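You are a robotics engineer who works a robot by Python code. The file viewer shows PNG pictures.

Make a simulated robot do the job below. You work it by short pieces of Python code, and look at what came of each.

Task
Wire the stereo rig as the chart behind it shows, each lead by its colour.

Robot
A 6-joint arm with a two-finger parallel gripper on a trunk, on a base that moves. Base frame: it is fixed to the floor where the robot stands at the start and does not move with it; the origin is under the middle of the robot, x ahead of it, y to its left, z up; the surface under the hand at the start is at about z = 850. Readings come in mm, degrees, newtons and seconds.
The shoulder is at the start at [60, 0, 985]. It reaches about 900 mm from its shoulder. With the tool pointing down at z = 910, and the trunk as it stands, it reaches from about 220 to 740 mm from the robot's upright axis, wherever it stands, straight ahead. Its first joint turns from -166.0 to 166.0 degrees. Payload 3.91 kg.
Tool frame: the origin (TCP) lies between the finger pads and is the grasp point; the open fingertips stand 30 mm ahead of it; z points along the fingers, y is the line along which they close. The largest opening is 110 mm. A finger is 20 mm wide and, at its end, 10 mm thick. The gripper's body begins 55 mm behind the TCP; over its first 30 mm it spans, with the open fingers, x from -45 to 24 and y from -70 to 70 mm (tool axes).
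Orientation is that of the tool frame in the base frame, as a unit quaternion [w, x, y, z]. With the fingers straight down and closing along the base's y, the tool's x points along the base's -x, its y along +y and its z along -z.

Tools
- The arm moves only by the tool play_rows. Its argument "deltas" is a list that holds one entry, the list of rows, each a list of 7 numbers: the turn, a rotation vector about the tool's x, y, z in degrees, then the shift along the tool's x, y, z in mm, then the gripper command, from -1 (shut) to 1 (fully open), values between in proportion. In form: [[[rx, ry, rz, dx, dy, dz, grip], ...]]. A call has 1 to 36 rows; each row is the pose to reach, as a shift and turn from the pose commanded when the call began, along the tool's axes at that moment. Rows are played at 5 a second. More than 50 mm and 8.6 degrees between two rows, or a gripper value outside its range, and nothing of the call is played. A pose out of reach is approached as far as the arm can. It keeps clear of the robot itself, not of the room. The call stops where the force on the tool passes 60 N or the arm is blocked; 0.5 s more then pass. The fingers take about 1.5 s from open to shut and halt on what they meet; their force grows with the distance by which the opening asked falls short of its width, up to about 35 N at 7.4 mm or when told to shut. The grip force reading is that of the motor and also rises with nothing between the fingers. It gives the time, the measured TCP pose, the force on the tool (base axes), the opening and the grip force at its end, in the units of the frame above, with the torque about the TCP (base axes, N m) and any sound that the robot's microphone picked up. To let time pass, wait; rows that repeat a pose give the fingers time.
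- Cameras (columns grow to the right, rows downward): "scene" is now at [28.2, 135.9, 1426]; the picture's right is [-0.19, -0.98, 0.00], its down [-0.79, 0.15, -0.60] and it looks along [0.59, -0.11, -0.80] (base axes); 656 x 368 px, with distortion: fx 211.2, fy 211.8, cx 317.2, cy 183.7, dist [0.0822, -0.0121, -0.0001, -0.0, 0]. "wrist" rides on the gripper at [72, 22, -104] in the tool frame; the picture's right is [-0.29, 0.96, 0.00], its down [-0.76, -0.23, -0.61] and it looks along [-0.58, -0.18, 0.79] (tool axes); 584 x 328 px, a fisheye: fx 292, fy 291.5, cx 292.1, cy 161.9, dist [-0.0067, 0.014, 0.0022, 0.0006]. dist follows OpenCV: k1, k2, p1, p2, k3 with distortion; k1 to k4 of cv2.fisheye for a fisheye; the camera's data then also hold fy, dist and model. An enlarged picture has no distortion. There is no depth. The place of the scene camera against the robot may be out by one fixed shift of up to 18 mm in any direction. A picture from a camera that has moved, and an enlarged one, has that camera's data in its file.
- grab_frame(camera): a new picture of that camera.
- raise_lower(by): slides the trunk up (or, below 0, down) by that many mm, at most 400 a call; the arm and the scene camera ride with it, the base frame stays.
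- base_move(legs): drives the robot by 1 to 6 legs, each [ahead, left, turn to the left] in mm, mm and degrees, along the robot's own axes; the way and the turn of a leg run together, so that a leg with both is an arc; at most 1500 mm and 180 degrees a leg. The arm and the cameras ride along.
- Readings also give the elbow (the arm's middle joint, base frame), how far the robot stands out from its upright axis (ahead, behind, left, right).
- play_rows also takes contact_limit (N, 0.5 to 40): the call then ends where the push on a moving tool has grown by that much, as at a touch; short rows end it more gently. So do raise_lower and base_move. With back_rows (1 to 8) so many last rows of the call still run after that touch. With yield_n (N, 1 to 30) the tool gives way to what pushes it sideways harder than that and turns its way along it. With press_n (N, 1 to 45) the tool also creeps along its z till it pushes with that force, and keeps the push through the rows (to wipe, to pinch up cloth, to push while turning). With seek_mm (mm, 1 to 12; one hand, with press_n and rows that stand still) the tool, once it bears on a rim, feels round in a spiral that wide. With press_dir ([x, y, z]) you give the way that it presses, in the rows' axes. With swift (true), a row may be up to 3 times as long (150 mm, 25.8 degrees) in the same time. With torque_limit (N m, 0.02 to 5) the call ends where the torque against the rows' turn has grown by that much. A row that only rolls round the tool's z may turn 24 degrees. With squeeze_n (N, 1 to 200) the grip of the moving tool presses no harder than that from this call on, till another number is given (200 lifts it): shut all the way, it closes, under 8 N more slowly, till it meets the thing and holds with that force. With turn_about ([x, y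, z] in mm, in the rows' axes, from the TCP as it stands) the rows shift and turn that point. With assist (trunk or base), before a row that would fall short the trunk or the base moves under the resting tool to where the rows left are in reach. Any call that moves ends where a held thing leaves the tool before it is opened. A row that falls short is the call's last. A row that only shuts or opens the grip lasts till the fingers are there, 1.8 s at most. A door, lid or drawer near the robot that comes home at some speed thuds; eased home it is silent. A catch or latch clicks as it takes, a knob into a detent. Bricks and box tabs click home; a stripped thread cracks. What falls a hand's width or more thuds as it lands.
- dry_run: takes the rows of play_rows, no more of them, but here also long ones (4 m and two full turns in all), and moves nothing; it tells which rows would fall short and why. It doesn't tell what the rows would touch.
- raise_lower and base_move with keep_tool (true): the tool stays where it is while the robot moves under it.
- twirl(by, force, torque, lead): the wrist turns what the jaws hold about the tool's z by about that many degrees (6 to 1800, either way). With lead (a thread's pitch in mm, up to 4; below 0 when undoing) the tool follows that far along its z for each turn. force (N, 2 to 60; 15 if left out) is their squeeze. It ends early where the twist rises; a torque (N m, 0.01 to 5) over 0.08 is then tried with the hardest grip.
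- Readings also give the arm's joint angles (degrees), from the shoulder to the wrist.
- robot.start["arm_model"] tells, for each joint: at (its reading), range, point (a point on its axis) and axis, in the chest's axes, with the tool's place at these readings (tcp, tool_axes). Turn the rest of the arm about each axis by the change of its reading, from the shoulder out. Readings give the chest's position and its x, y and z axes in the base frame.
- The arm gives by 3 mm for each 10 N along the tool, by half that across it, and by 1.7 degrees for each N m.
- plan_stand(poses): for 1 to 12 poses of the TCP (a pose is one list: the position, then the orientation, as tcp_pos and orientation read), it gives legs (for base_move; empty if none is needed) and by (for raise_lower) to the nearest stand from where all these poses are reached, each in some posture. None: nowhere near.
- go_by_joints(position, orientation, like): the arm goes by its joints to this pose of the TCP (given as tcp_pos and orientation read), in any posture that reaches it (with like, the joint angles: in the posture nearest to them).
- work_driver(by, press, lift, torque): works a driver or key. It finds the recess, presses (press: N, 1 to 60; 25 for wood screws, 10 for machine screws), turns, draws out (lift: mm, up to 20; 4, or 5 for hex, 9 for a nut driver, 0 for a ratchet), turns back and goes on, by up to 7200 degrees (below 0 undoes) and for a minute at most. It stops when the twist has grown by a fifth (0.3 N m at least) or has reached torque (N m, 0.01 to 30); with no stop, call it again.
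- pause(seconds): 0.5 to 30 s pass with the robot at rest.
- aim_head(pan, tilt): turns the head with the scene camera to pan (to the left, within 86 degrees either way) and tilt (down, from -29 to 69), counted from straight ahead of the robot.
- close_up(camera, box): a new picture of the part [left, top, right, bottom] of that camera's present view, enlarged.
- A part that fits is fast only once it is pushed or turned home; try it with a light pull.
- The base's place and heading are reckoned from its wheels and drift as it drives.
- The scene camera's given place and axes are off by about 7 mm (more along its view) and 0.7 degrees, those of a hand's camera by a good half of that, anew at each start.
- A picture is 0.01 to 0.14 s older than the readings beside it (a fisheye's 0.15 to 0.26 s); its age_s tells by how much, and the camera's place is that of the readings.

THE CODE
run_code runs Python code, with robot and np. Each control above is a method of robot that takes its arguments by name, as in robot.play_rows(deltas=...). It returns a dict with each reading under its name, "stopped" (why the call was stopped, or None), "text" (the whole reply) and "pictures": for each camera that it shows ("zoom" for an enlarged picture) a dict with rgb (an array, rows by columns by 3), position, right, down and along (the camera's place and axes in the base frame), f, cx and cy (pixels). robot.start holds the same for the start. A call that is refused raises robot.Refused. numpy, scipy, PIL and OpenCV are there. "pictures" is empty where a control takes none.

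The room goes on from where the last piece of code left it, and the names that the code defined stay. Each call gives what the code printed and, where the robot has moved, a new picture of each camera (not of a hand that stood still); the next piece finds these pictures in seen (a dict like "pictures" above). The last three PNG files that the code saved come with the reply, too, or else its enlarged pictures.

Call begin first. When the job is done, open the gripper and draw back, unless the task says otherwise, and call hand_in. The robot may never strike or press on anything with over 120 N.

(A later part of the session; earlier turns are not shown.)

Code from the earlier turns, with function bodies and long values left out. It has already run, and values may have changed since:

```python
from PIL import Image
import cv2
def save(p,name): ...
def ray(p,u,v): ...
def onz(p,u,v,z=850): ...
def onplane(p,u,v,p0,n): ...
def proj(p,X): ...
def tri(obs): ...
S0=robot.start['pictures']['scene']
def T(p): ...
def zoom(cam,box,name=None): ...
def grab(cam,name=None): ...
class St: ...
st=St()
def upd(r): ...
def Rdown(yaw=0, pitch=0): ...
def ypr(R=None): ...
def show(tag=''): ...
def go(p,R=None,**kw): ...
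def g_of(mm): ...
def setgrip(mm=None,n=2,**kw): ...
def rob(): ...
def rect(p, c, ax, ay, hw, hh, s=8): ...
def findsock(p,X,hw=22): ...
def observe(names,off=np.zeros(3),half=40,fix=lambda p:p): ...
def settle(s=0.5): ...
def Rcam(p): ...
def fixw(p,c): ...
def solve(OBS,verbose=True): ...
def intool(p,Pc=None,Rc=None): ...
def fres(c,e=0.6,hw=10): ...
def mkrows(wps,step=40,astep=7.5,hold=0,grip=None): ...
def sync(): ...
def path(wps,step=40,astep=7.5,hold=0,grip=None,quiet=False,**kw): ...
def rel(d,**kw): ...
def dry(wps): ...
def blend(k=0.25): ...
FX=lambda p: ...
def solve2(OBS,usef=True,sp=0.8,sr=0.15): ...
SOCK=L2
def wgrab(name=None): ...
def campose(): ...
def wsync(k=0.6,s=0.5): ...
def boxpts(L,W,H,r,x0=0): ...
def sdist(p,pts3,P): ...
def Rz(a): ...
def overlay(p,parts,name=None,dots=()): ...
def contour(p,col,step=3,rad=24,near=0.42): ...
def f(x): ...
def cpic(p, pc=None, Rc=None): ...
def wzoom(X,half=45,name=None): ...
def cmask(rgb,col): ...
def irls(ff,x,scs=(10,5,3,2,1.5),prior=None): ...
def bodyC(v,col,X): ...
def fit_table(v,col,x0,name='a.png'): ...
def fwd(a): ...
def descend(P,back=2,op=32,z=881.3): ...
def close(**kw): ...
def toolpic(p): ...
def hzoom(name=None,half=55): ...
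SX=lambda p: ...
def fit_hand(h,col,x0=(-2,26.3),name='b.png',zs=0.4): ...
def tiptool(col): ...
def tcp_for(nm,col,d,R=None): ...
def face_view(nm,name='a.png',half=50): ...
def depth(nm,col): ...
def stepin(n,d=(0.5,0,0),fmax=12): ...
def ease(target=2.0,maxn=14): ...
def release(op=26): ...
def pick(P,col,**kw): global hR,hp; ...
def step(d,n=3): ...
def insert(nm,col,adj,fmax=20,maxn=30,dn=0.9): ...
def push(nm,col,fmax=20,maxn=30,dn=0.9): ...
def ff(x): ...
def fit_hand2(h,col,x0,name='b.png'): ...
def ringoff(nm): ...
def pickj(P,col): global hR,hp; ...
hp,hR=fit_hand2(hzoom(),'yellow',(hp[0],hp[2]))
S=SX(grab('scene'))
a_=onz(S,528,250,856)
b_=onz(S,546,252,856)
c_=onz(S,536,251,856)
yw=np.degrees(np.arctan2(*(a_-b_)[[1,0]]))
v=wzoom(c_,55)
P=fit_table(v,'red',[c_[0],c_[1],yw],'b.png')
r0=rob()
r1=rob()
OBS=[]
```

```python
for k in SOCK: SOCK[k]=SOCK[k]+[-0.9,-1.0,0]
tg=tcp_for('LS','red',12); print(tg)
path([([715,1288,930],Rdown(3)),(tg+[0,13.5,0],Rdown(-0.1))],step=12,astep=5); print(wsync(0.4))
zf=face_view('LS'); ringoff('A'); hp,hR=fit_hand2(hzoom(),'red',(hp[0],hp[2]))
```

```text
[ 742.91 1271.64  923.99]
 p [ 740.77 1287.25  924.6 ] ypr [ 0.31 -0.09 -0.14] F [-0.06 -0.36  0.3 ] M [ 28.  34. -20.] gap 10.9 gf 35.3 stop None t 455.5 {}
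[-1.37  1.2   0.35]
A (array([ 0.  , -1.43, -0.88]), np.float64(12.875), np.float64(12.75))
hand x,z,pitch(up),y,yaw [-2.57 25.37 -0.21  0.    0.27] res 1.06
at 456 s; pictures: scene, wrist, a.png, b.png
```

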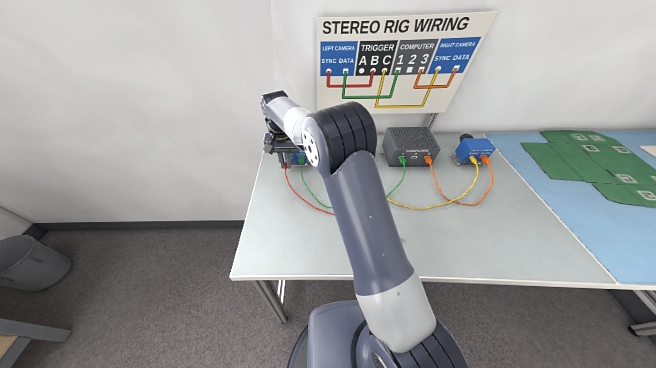

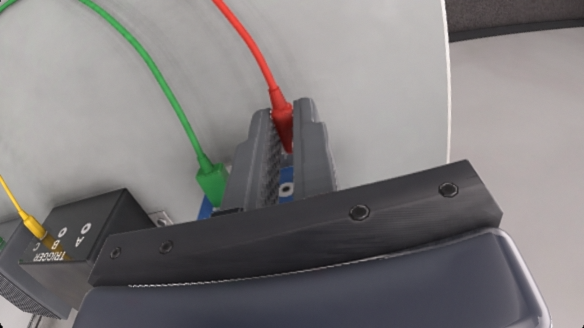

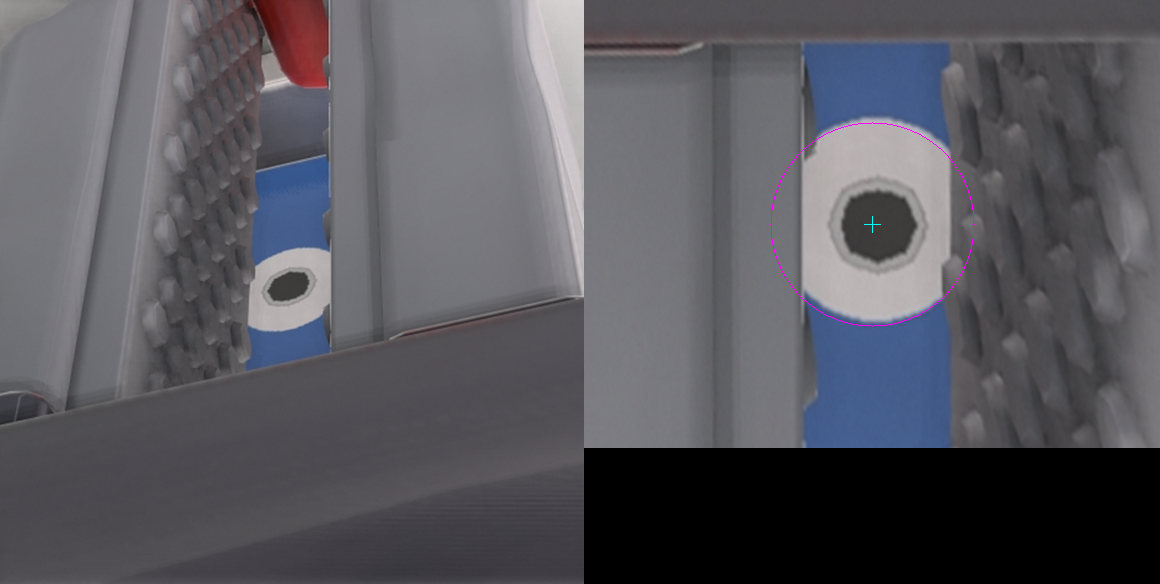

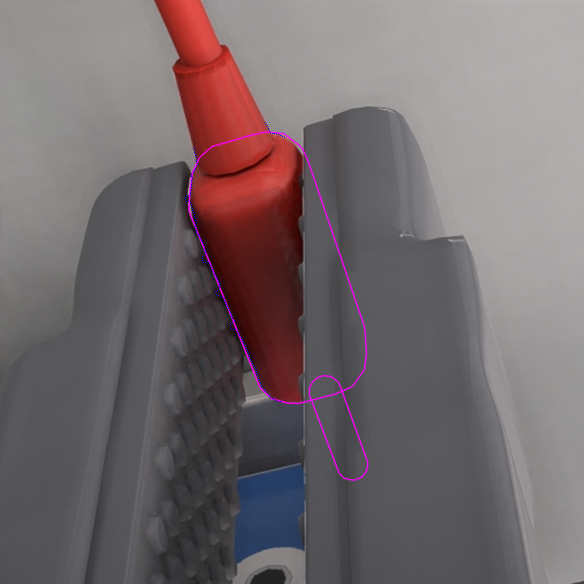

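```python
insert('LS','red',np.array([0,-0.4,0.7]),maxn=36)
```

```text
0 cmd [-1.6 -0.3  0.7] meas [-2.6  0.6 -0.1] F [-0.1  2.  -1. ]  
1 cmd [-0.7 -0.2  0.7] meas [-1.4 -0.2  0.1] F [-0.   0.8 -0.8]  
2 cmd [ 0.2 -0.2  0.7] meas [ 0.3 -1.5  0.2] F [ 0.6 -0.3 -0.7]  
3 cmd [ 1.1 -0.2  0.7] meas [-0.4  0.5  0.6] F [-0.8  0.6 -0.9]  
4 cmd [ 2.  -0.2  0.7] meas [1.3 1.3 0.7] F [-0.5  0.9 -1.2]  
5 cmd [ 2.9 -0.2  0.6] meas [1.6 1.7 0.4] F [-1.6  1.1 -2.7]  
6 cmd [ 3.8 -0.2  0.2] meas [ 1.5  1.7 -0.6] F [-2.1  0.3 -0.1]  
7 cmd [ 4.7 -0.2  0.2] meas [ 1.8  1.7 -0.6] F [-2.9  0.1 -0.5]  
8 cmd [ 5.6 -0.2  0.2] meas [3.3 0.2 0.3] F [-3.4  0.8  0.5]  
9 cmd [ 6.5 -0.2  0.2] meas [3.7 0.3 0.3] F [-3.8  0.3  0.5]  
10 cmd [ 7.4 -0.2  0.2] meas [ 6.  -0.8  1.1] F [-2.4  3.   0.9]  
11 cmd [8.3 0.1 0.2] meas [ 6.2  0.9 -0. ] F [-2.8  0.7  0.2]  
12 cmd [9.2 0.1 0.2] meas [ 6.6  1.1 -0. ] F [-5.4  0.1 -0.6]  
13 cmd [10.1  0.1  0.2] meas [7.  0.2 0.7] F [-5.1  1.4  0.5]  
14 cmd [11.   0.2  0.2] meas [7.4 0.2 0.7] F [-5.5  0.2  0.2]  
15 cmd [11.9  0.2  0.2] meas [ 7.2  0.3 -0.4] F [-9.3 -0.3  0.7]  
16 cmd [12.8  0.2  0.2] meas [ 7.5  0.3 -0.4] F [-9.5  0.7  0.5]  
17 cmd [13.7  0.2  0.2] meas [9.3 1.1 0. ] F [-11.2  -0.9   0.9]  
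18 cmd [14.6  0.2  0.2] meas [ 9.4  1.1 -0. ] F [-12.2  -0.    0.9]  
19 cmd [15.5  0.2  0.2] meas [11.2  0.6 -0. ] F [-8.2 -0.3  0.1]  
20 cmd [16.4  0.2  0.2] meas [11.6  0.5 -0.1] F [-8.1  0.2  0. ]  
21 cmd [17.3  0.2  0.2] meas [11.7  0.5 -0.2] F [-9.  -0.1 -0.3]  
22 cmd [18.2  0.2  0.2] meas [11.9  0.5 -0.2] F [-10.4   0.5   0.7]  
23 cmd [19.1  0.2  0.2] meas [11.9  0.5 -0.3] F [-13.1  -1.    0.1]  
24 cmd [20.   0.2  0.2] meas [11.9  0.6 -0.3] F [-15.5  -1.1   0. ]  
25 cmd [20.9  0.2  0.2] meas [11.9  0.6 -0.3] F [-19.5  -0.4   0.2]  
26 cmd [21.8  0.2  0.2] meas [11.9  0.5 -0.3] F [-21.4  -0.9   0.1]  
(array([12.82,  1.54,  0.01]), array([11.92,  0.55, -0.27]))
at 484 s; pictures: scene, wrist, a.png
```

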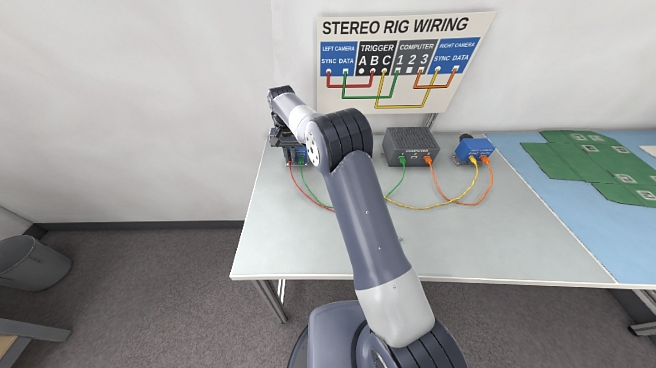

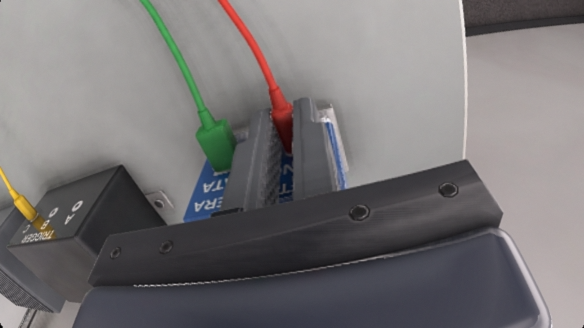

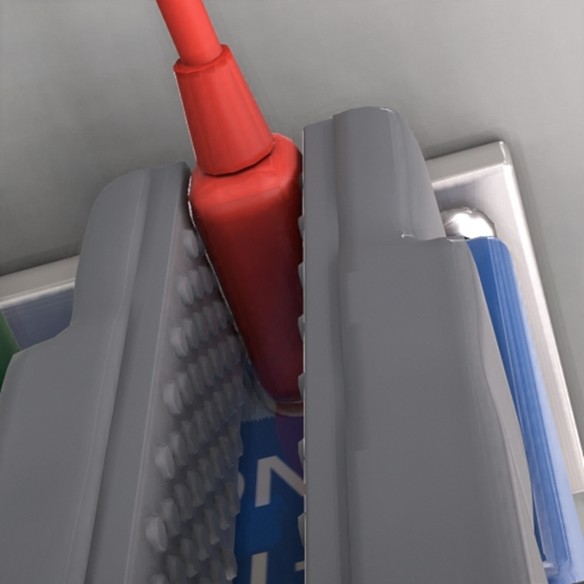

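```python
ease(2.0); release(op=19)
go([735,1305,965],Rdown(-35,15),grip=g_of(70)); print(wsync(0.5))
wzoom(SOCK['LS']-[15,12,0],50,'a.png')
path([([620,1100,1020],Rdown(-60)),([510,910,970],Rdown(-100))],grip=g_of(70)); print(wsync(0.5))
W=cpic(grab('wrist'))
```

```text
0 pc [ 774.26 1271.6   924.4 ] p [ 767.32 1272.2   924.4 ] F [-16.57  -0.11  -0.5 ] M [-25. 328. -20.] None []
0 pc [ 771.76 1271.6   924.4 ] p [ 767.14 1272.12  924.2 ] F [-8.37  0.89  0.7 ] M [ -1. 175.   0.] None []
0 pc [ 769.47 1271.6   924.4 ] p [ 767.   1272.17  924.1 ] F [-2.96  0.77  0.3 ] M [ 4. 89. 40.] None []
0 pc [ 768.38 1271.6   924.4 ] p [ 766.91 1272.13  924.  ] F [0.27 1.87 0.7 ] M [ -1. -22.  40.] None []
0 pc [ 767.98 1271.6   924.4 ] p [ 766.91 1272.13  924.  ] F [ 0.37 -0.6   0.6 ] M [  3. -31.  20.] None []
0 pc [ 767.58 1271.6   924.4 ] p [ 766.91 1272.13  924.  ] F [3.25 1.55 0.4 ] M [ 46. -78.  40.] None []
0 pc [ 768.38 1271.6   924.4 ] p [ 766.91 1272.13  924.  ] F [0.51 0.33 1.2 ] M [ 39. -38.   0.] None []
grip p [ 766.95 1272.04  923.8 ] ypr [-0.05 -0.22 -0.05] F [-0.15  0.59  0.4 ] M [ 13.  -5. -10.] gap 18.7 gf 0.1 stop None t 490.7 {}
 p [ 754.53 1272.45  975.3 ] ypr [-0.05 -0.11 -0.02] F [0.33 0.25 0.9 ] M [ 10.  26. -10.] gap 18.7 gf 0.0 stop None t 492.9 {}
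 p [ 734.67 1305.98  964.4 ] ypr [-35.39  15.02   0.08] F [-0.54 -0.02 -0.5 ] M [13. -5. 20.] gap 70.1 gf 0.1 stop None t 494.4 {}
[-0.39  1.38 -1.86]
 p [508.5  910.67 970.6 ] ypr [-100.1    -0.21   -0.15] F [ 0.25 -0.33 -0.4 ] M [-22.   1.  10.] gap 70.1 gf 0.1 stop None t 498.4 {}
[0.87 2.4  0.74]
at 499 s; pictures: scene, wrist, a.png
```

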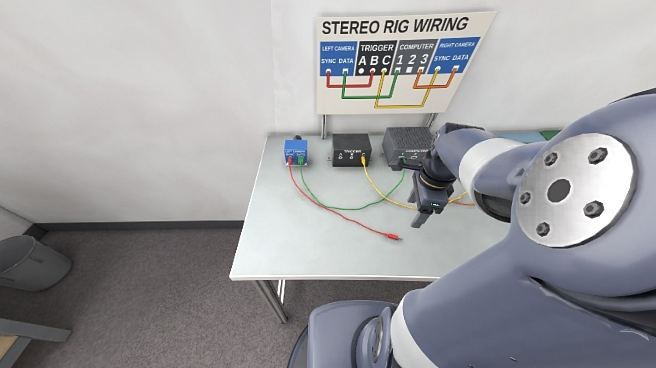

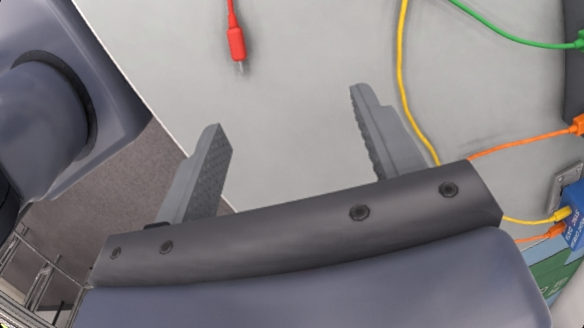

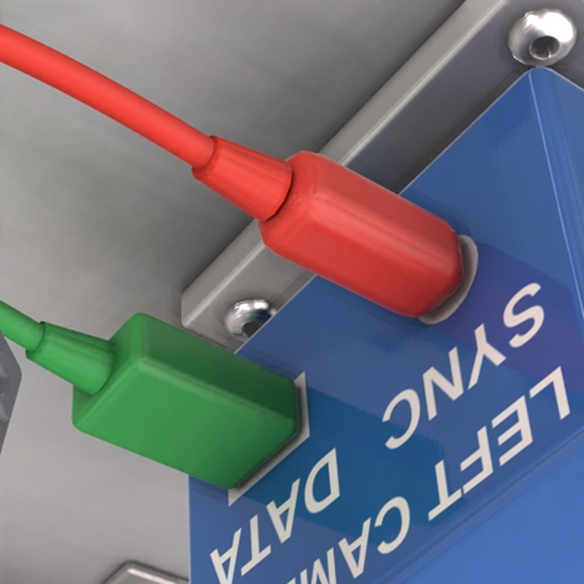

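```python
a_=onz(W,241,72,856); b_=onz(W,232,15,856); c_=onz(W,237,44,856); yw=np.degrees(np.arctan2(*(a_-b_)[[1,0]])); print(c_,yw)
go([c_[0],c_[1]+2,910],Rdown(yw),grip=g_of(40)); print(wsync(0.5))
v=wzoom(c_,55); P=fit_table(v,'red',[c_[0],c_[1],yw],'b.png'); print(st.r['joint angles'])
```

```text
[484.77 948.73 856.  ] -112.48506576022993
 p [484.12 949.97 912.3 ] ypr [-112.61    0.43   -0.17] F [ 0.16  0.62 -0.1 ] M [ 30. -19. -20.] gap 40.1 gf 0.0 stop None t 499.9 {}
[-0.48  1.62  2.56]
plug [ 484.72  949.91 -110.54] med res px 0.53
[13.3, 10.0, 0.0, 118.3, -0.4, 51.8, 99.5]
at 500 s; pictures: scene, wrist, b.png
```

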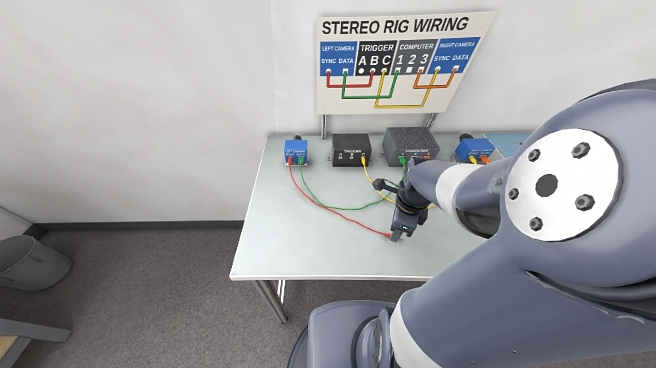

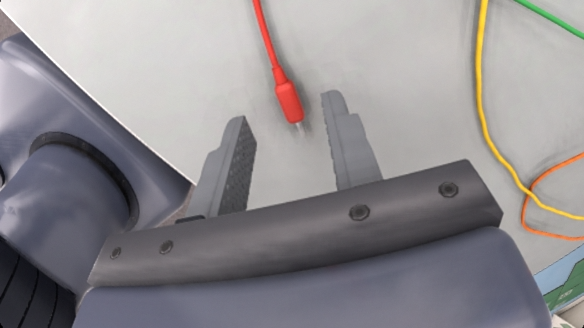

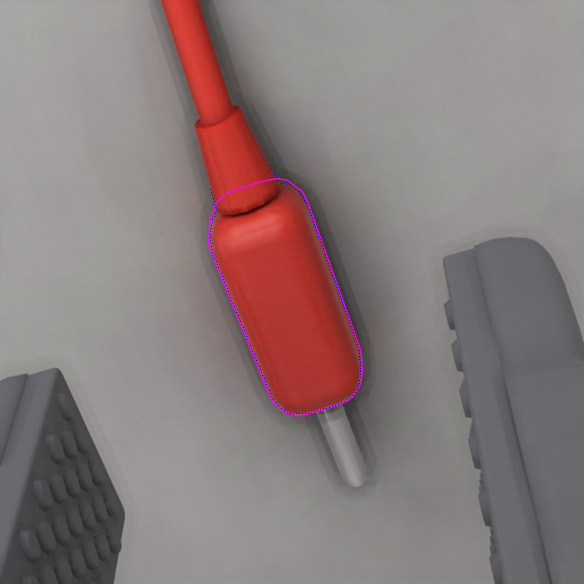

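```python
pickj(P,'red')
tg=tcp_for('B','red',12); print(tg)
path([([550,995,930],Rdown(-65)),([680,1048,tg[2]+2],Rdown(-12))],step=15,astep=6)
go(tg+[0,13.5,0],Rdown(-0.1),step=12,astep=5); print(wsync(0.4))
zf=face_view('B'); ringoff('A'); hp,hR=fit_hand2(hzoom(),'red',(hp[0],hp[2]))
```

```text
p [483.65 950.31 880.2 ] ypr [-110.35   -0.06    0.15] F [ 1.6  -0.17  0.1 ] M [-3. 31.  0.] gap 25.7 gf 0.0 stop None t 502.8 {}
plug [ 484.64  949.8  -110.57] med res px 0.72
in tool before closing [-1.69 -0.13 25.3 ]
closed p [483.93 950.65 880.  ] ypr [-110.35   -0.06    0.15] F [ 0.04 -0.09 -0.3 ] M [  3. -31.  40.] gap 10.8 gf 35.2 stop None t 504.9 {}
 p [485.15 948.9  905.7 ] ypr [-110.35   -0.06    0.15] F [-0.22  0.01 -0.1 ] M [  0.   0. -10.] gap 10.8 gf 34.6 stop None t 506.8 {}
hand x,z,pitch(up),y,yaw [-1.73 25.33  0.09  0.15  0.15] res 3.75
[ 742.84 1041.22  924.55]
 p [ 678.4  1046.47  924.3 ] ypr [-12.04   0.11   0.04] F [0.61 0.6  0.1 ] M [ -5. -13.  10.] gap 10.8 gf 34.8 stop None t 511.3 {}
 p [ 741.93 1053.12  922.6 ] ypr [ 0.08 -0.06 -0.25] F [-0.7   0.35  0.  ] M [-13.   5.  10.] gap 10.8 gf 34.9 stop None t 512.9 {}
[-0.65  0.45 -0.63]
A (array([0.  , 2.46, 1.11]), np.float64(12.625), np.float64(12.75))
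hand x,z,pitch(up),y,yaw [-1.82 25.38  0.13  0.21  0.1 ] res 2.33
at 513 s; pictures: scene, wrist, a.png, b.png
```

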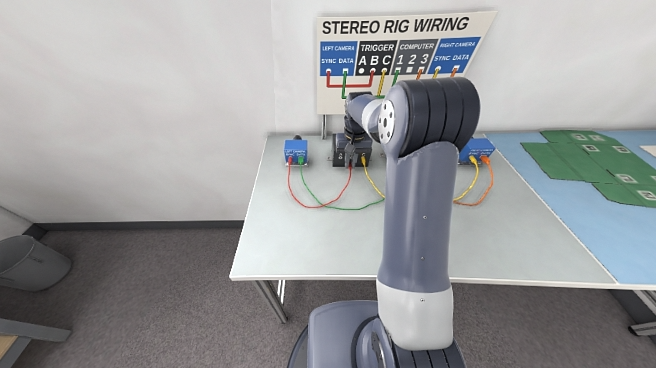

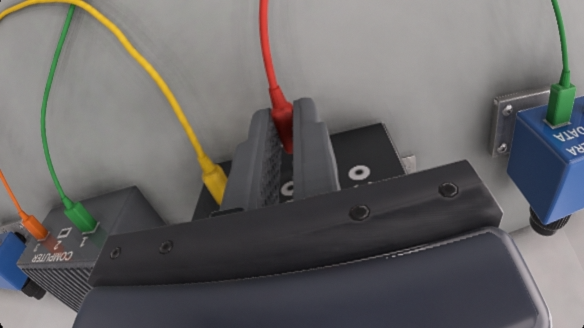

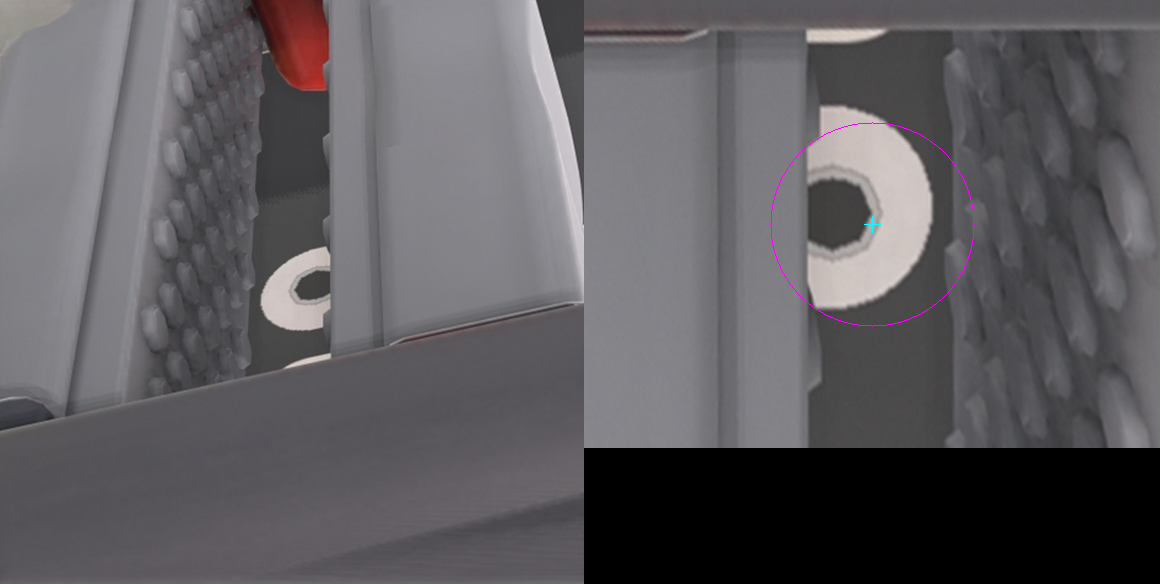

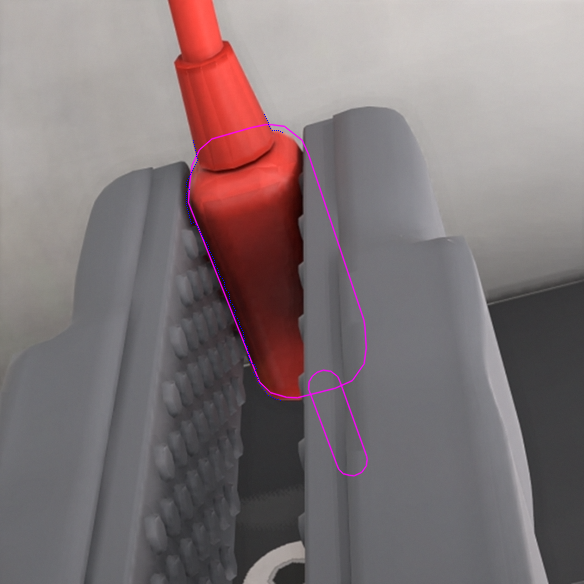

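```python
insert('B','red',np.array([0.3,2.5,0.7]),maxn=36)
```

```text
0 cmd [-1.3  2.5  0.7] meas [-2.6 -0.4  0.2] F [ 0.6  0.5 -0.2]  
1 cmd [-0.4  2.5  0.7] meas [-1.   0.1 -0.2] F [ 0.5 -0.1  0.7]  
2 cmd [0.5 2.5 0.7] meas [0.  1.3 0.8] F [-0.1  0.1 -0.6]  
3 cmd [1.4 2.5 0.7] meas [0.5 0.8 0.8] F [-1.3 -0.1 -1.2]  
4 cmd [2.3 2.5 0.6] meas [ 1.3  1.5 -0.2] F [-1.2  1.4 -1.1]  
5 cmd [3.2 2.6 0.6] meas [ 1.8  1.5 -0.2] F [-2.3  2.3 -0.6]  
6 cmd [4.1 2.8 0.6] meas [1.8 2.2 0.4] F [-2.4  1.2 -0.7]  
7 cmd [5.  2.8 0.6] meas [ 2.4  1.  -0.3] F [-4.1  1.1 -0.7]  
8 cmd [5.9 2.8 0.6] meas [ 3.6  1.2 -1. ] F [-3.3  1.5 -0.3]  
9 cmd [6.8 2.9 0.6] meas [6.  0.5 1.1] F [-3.6  1.2 -1. ]  
10 cmd [7.7 2.9 0.6] meas [6.6 0.6 1.1] F [-2.8  2.2 -0.4]  
11 cmd [8.6 3.1 0.6] meas [6.2 0.9 0.6] F [-3.4  1.  -0.3]  
12 cmd [9.5 3.1 0.6] meas [6.5 1.4 0.2] F [-6.1  2.3 -0.5]  
13 cmd [10.4  3.3  0.6] meas [6.8 1.4 0.2] F [-6.7  2.5 -1.8]  
14 cmd [11.3  3.6  0.4] meas [ 7.5  1.8 -1.2] F [-8.2  0.4  0.4]  
15 cmd [12.2  3.6  0.4] meas [ 7.7  1.8 -1.3] F [-9.1  0.3  1.7]  
16 cmd [13.1  3.6  0.6] meas [ 7.9  1.9 -1.3] F [-10.6  -0.1   0.9]  
17 cmd [14.   3.6  0.6] meas [ 9.6  1.8 -0.6] F [-10.3  -1.3  -0.1]  
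18 cmd [14.9  3.5  0.6] meas [ 9.7  1.7 -0.5] F [-11.6  -0.3  -0.6]  
19 cmd [15.8  3.5  0.6] meas [12.2  1.  -0.2] F [-8.4  0.1 -0.2]  
20 cmd [16.7  3.5  0.6] meas [11.9  0.6  0.7] F [-8.3  0.2 -0.7]  
21 cmd [17.6  3.5  0.6] meas [12.3  0.6  0.7] F [-11.7   0.4   0.4]  
22 cmd [18.5  3.5  0.6] meas [12.3  0.6  0.7] F [-13.6   0.8   0.2]  
23 cmd [19.4  3.5  0.6] meas [12.3  0.5  0.6] F [-16.2   0.6   1.5]  
24 cmd [20.3  3.5  0.7] meas [12.2  1.6 -0.8] F [-18.2  -0.7   0.8]  
25 cmd [21.2  3.5  0.7] meas [12.1  1.6 -0.9] F [-20.4  -1.    3. ]  
(array([13.6 ,  1.61, -0.36]), array([12.12,  1.57, -0.86]))
at 540 s; pictures: scene, wrist, a.png
```

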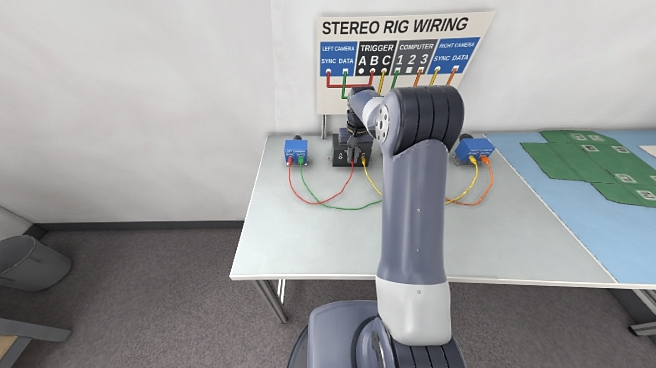

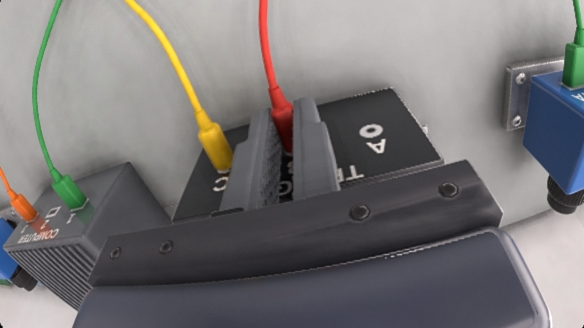

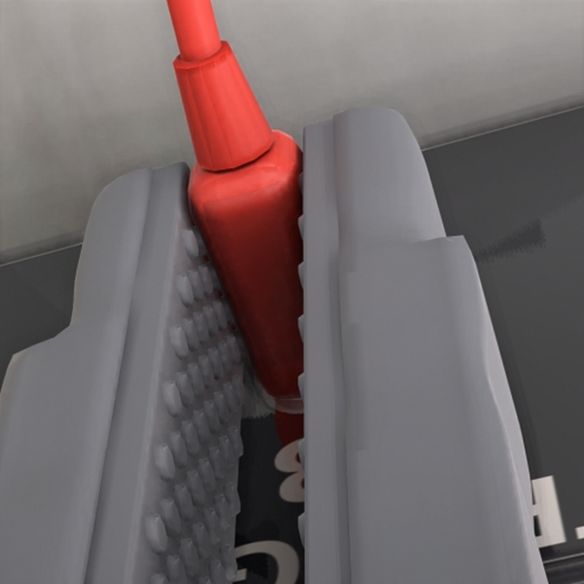

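```python
ease(2.0); release(op=19)
go([720,1100,1000],Rdown(-45),grip=1.0,quiet=True)
ims=[]
for t,names in ((1245,('LS','LD')),(1015,('B','C')),(805,('1','3')),(640,('RS','RD'))):
    tgt=[756,t,992]
    d=dry([(tgt,Rdown(-90))]); print(t,d)
    if 'every' not in d: continue
    go(tgt,Rdown(-90),quiet=True); wsync(0.5); show()
    for nm in names:
        z=wzoom(SOCK[nm]-[10,0,0],30)
        im,G=rect(z,SOCK[nm]-[10,0,0],[0,-1,0],[-1,0,0],16,20,10); im=im.copy()
        cv2.putText(im,nm,(5,25),0,0.9,(255,255,255),2); ims.append(im)
while len(ims)<8: ims.append(np.zeros_like(ims[0]))
Image.fromarray(np.vstack([np.hstack(ims[:4]),np.hstack(ims[4:])])).save('a.png')
```

```text
0 pc [ 773.45 1044.68  925.3 ] p [ 767.23 1042.88  924.2 ] F [-16.06  -0.76   2.5 ] M [  8. 255. -30.] None []
0 pc [ 770.95 1044.68  925.3 ] p [ 767.14 1042.84  924.1 ] F [-7.53 -0.27 -0.4 ] M [-57. 204. -20.] None []
0 pc [ 768.85 1044.68  925.3 ] p [ 767.01 1042.89  923.9 ] F [-1.89 -1.16 -0.5 ] M [ -9.  94. -20.] None []
0 pc [ 768.   1044.68  925.3 ] p [ 766.92 1042.85  923.9 ] F [-1.13 -0.17 -0.7 ] M [  6.  36. -30.] None []
0 pc [ 767.31 1044.68  925.3 ] p [ 766.83 1042.81  923.8 ] F [ 2.85 -1.25 -1.7 ] M [-73. -32. -40.] None []
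0 pc [ 768.11 1044.68  925.3 ] p [ 766.92 1042.85  923.9 ] F [ 0.   -2.73 -0.7 ] M [-45.   2. -20.] None []
grip p [ 766.88 1042.94  924.2 ] ypr [-0.05 -0.18  0.31] F [ 0.05  0.13 -0.4 ] M [ 25. -33.  20.] gap 19.2 gf 0.0 stop None t 545.7 {}
 p [ 753.98 1041.94  975.7 ] ypr [-0.05 -0.05  0.22] F [ 0.28  0.34 -0.2 ] M [ 16. -37. -30.] gap 19.2 gf 0.1 stop None t 547.9 {}
1245 every row is in reach
 p [ 754.68 1242.66  992.2 ] ypr [-89.82  -0.25   0.03] F [ 0.84 -0.17  0.3 ] M [-18.  -8.  30.] gap 109.9 gf 0.1 stop None t 552.1 {}
1015 every row is in reach
 p [ 754.99 1014.18  991.5 ] ypr [-90.23  -0.03  -0.25] F [-0.21  0.23  0.4 ] M [10. 26.  0.] gap 109.9 gf 0.1 stop None t 554.8 {}
805 every row is in reach
 p [755.45 802.93 990.7 ] ypr [-90.23   0.19   0.29] F [-0.01 -0.22  1.  ] M [-13.   5.  10.] gap 109.9 gf 0.0 stop None t 557.0 {}
640 every row is in reach
 p [756.2 637.5 992.8] ypr [-90.23  -0.03   0.16] F [ 0.77 -0.75  0.5 ] M [  0.   0. -10.] gap 109.9 gf 0.0 stop None t 559.0 {}
at 559 s; pictures: scene, wrist, a.png
```

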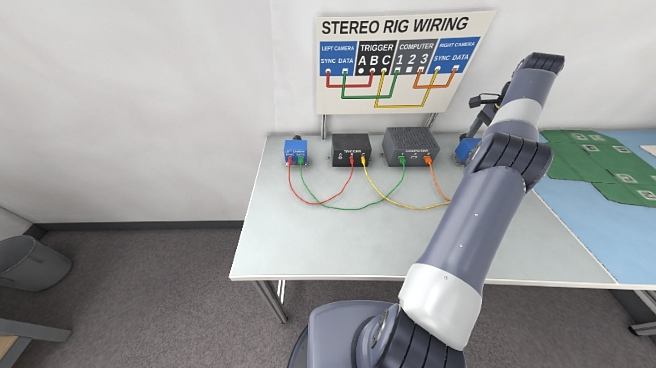

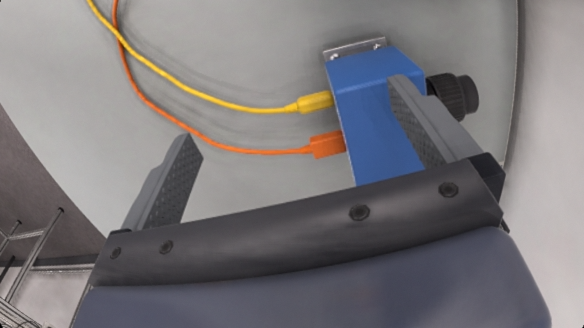

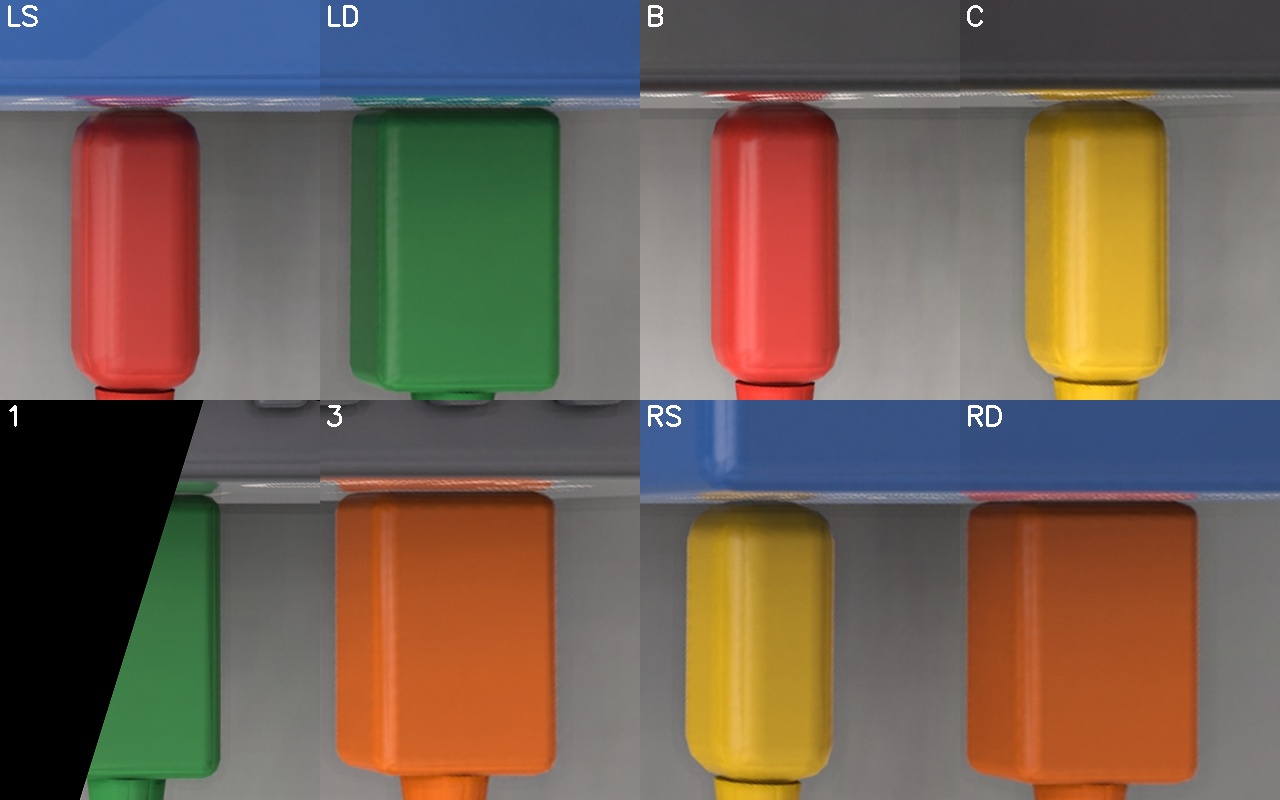

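```python
go([756,850,992],Rdown(-90),quiet=True); wsync(0.5)
ims=[]
for nm in ('1','3'):
    z=wzoom(SOCK[nm]-[10,0,0],30)
    im,G=rect(z,SOCK[nm]-[10,0,0],[0,-1,0],[-1,0,0],16,20,14); im=im.copy(); cv2.putText(im,nm,(5,25),0,0.9,(255,255,255),2); ims.append(im)
Image.fromarray(np.hstack(ims)).save('a.png')
path([([650,850,1080],Rdown(-45)),([470,740,1100],Rdown(0))]); settle(3)
zoom('scene',[270,5,510,225],'b.png'); zoom('scene',[275,120,505,220],'c.png')
```

```text
p [ 470.9   736.28 1100.5 ] ypr [ 0.2  -0.38  0.15] F [-0.54 -0.02  0.3 ] M [-31.  -3. -20.] gap 109.9 gf 0.1 stop None t 564.7 {}
at 568 s; pictures: scene, wrist, a.png, b.png, c.png
```

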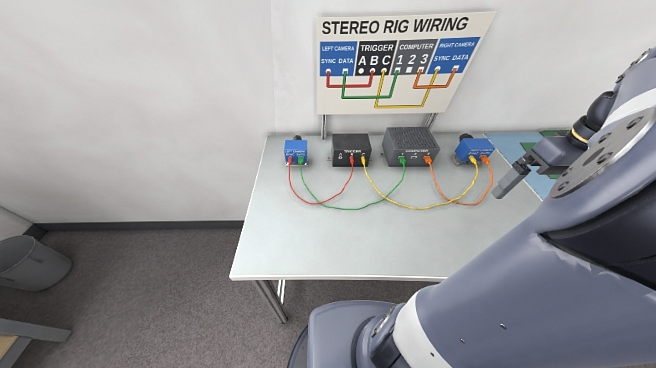

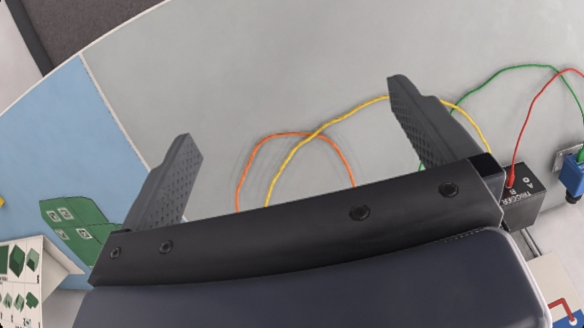

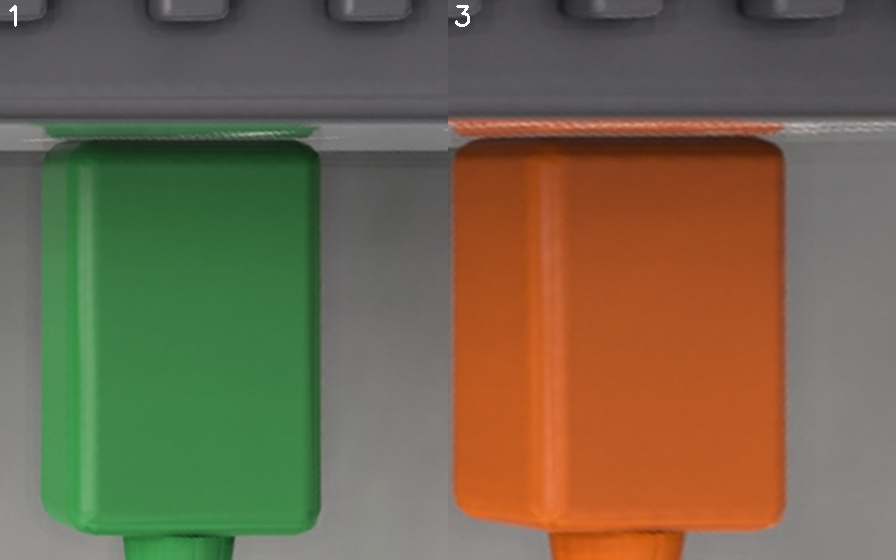

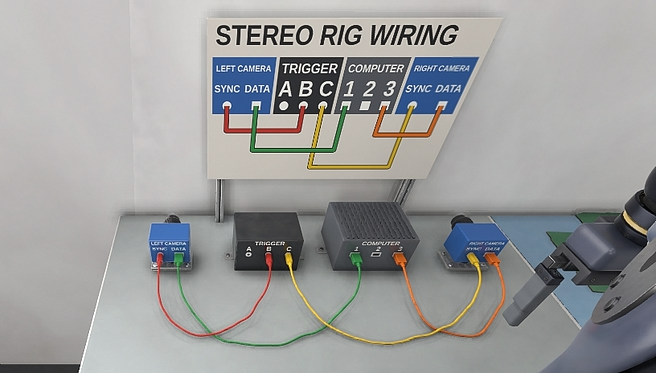

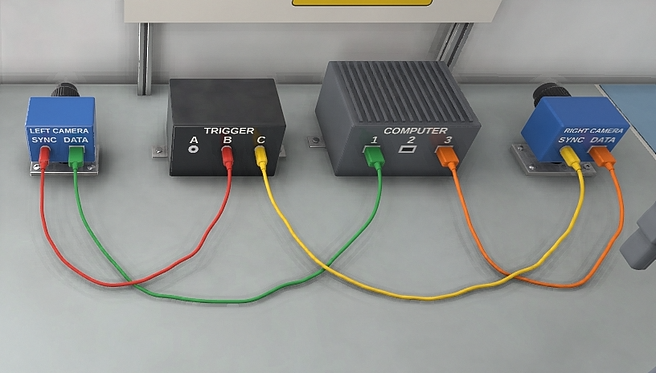

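```python
go([470,1050,1100],Rdown(0))
robot.aim_head(pan=-50,tilt=38); E=SX(grab('scene','a.png'))
S0T=SX(T(S0))
pa=[rect(p,[650,60,850],[0,-1,0],[-1,0,0],520,330,0.9)[0] for p in (S0T,E)]
Image.fromarray(np.vstack(pa)).save('b.png')
go([470,800,1100],Rdown(0)); r=robot.aim_head(pan=0,tilt=45)
```

```text
p [ 468.39 1047.65 1098.5 ] ypr [ 0.06 -0.29 -0.3 ] F [ 1.22  0.21 -0.2 ] M [ 33.  25. -50.] gap 109.9 gf 0.1 stop None t 569.8 {}
 p [ 470.69  796.87 1099.4 ] ypr [ 0.06 -0.18  0.31] F [ 0.49 -0.11  0.9 ] M [ -9.  -4. -10.] gap 109.9 gf 0.1 stop None t 573.2 {}
at 575 s; pictures: scene, wrist, a.png, b.png
```

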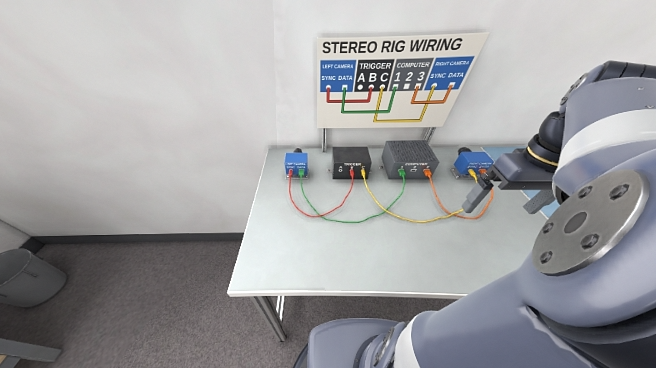

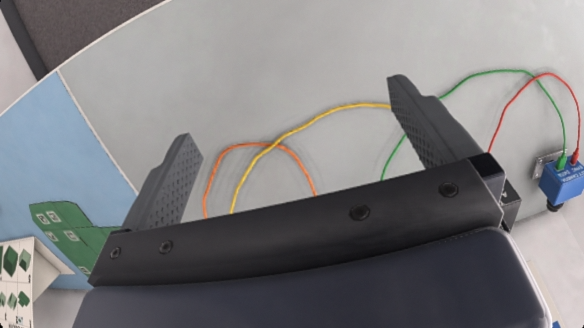

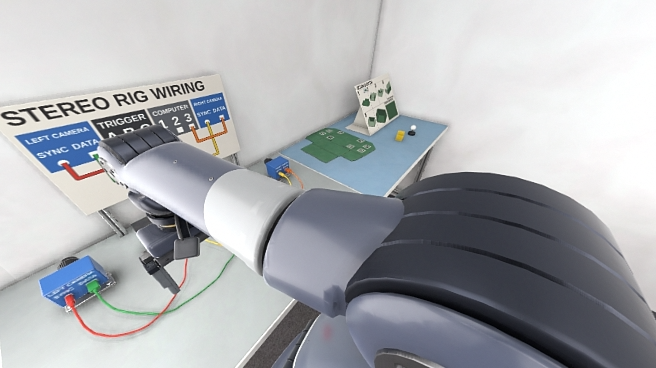

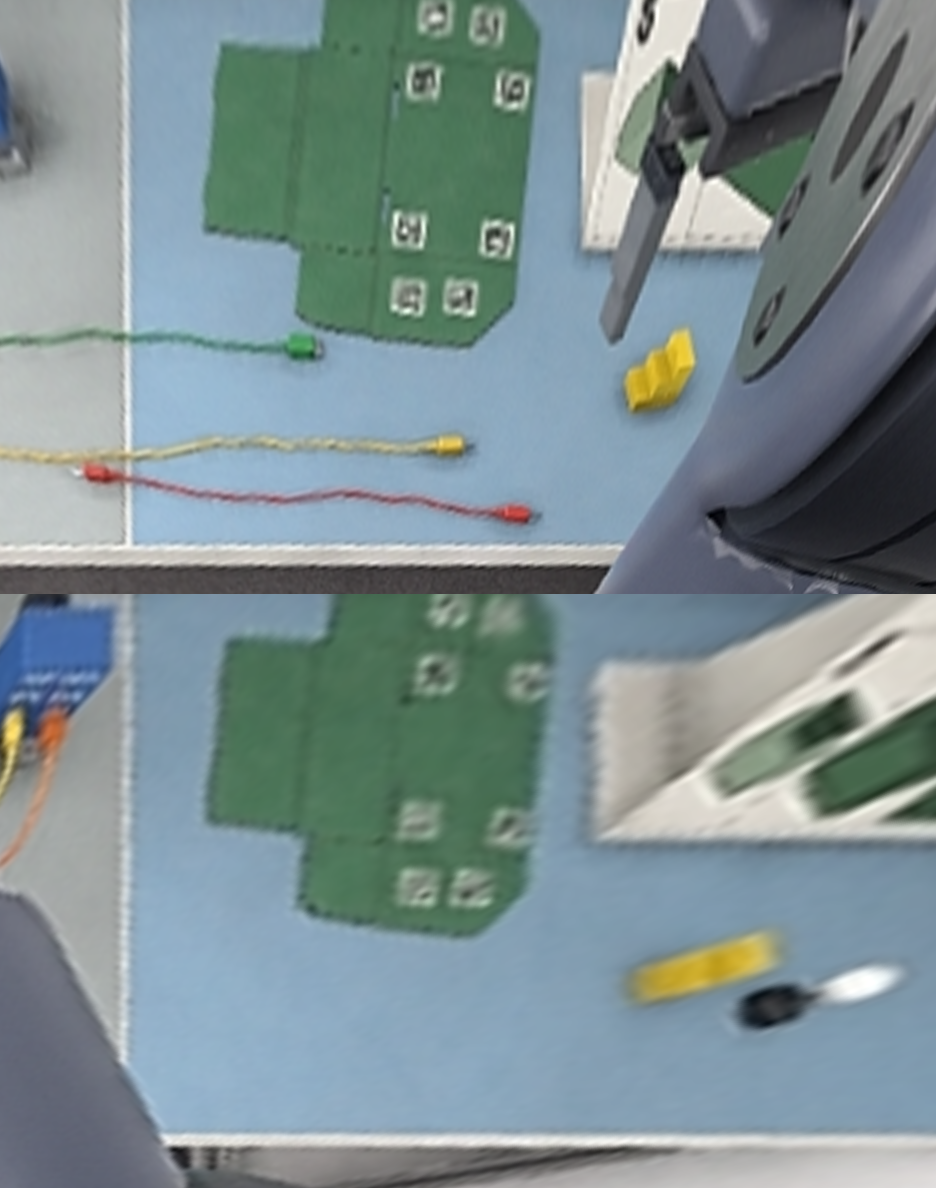

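Request:
hand_in()

```text
Handed in.
```

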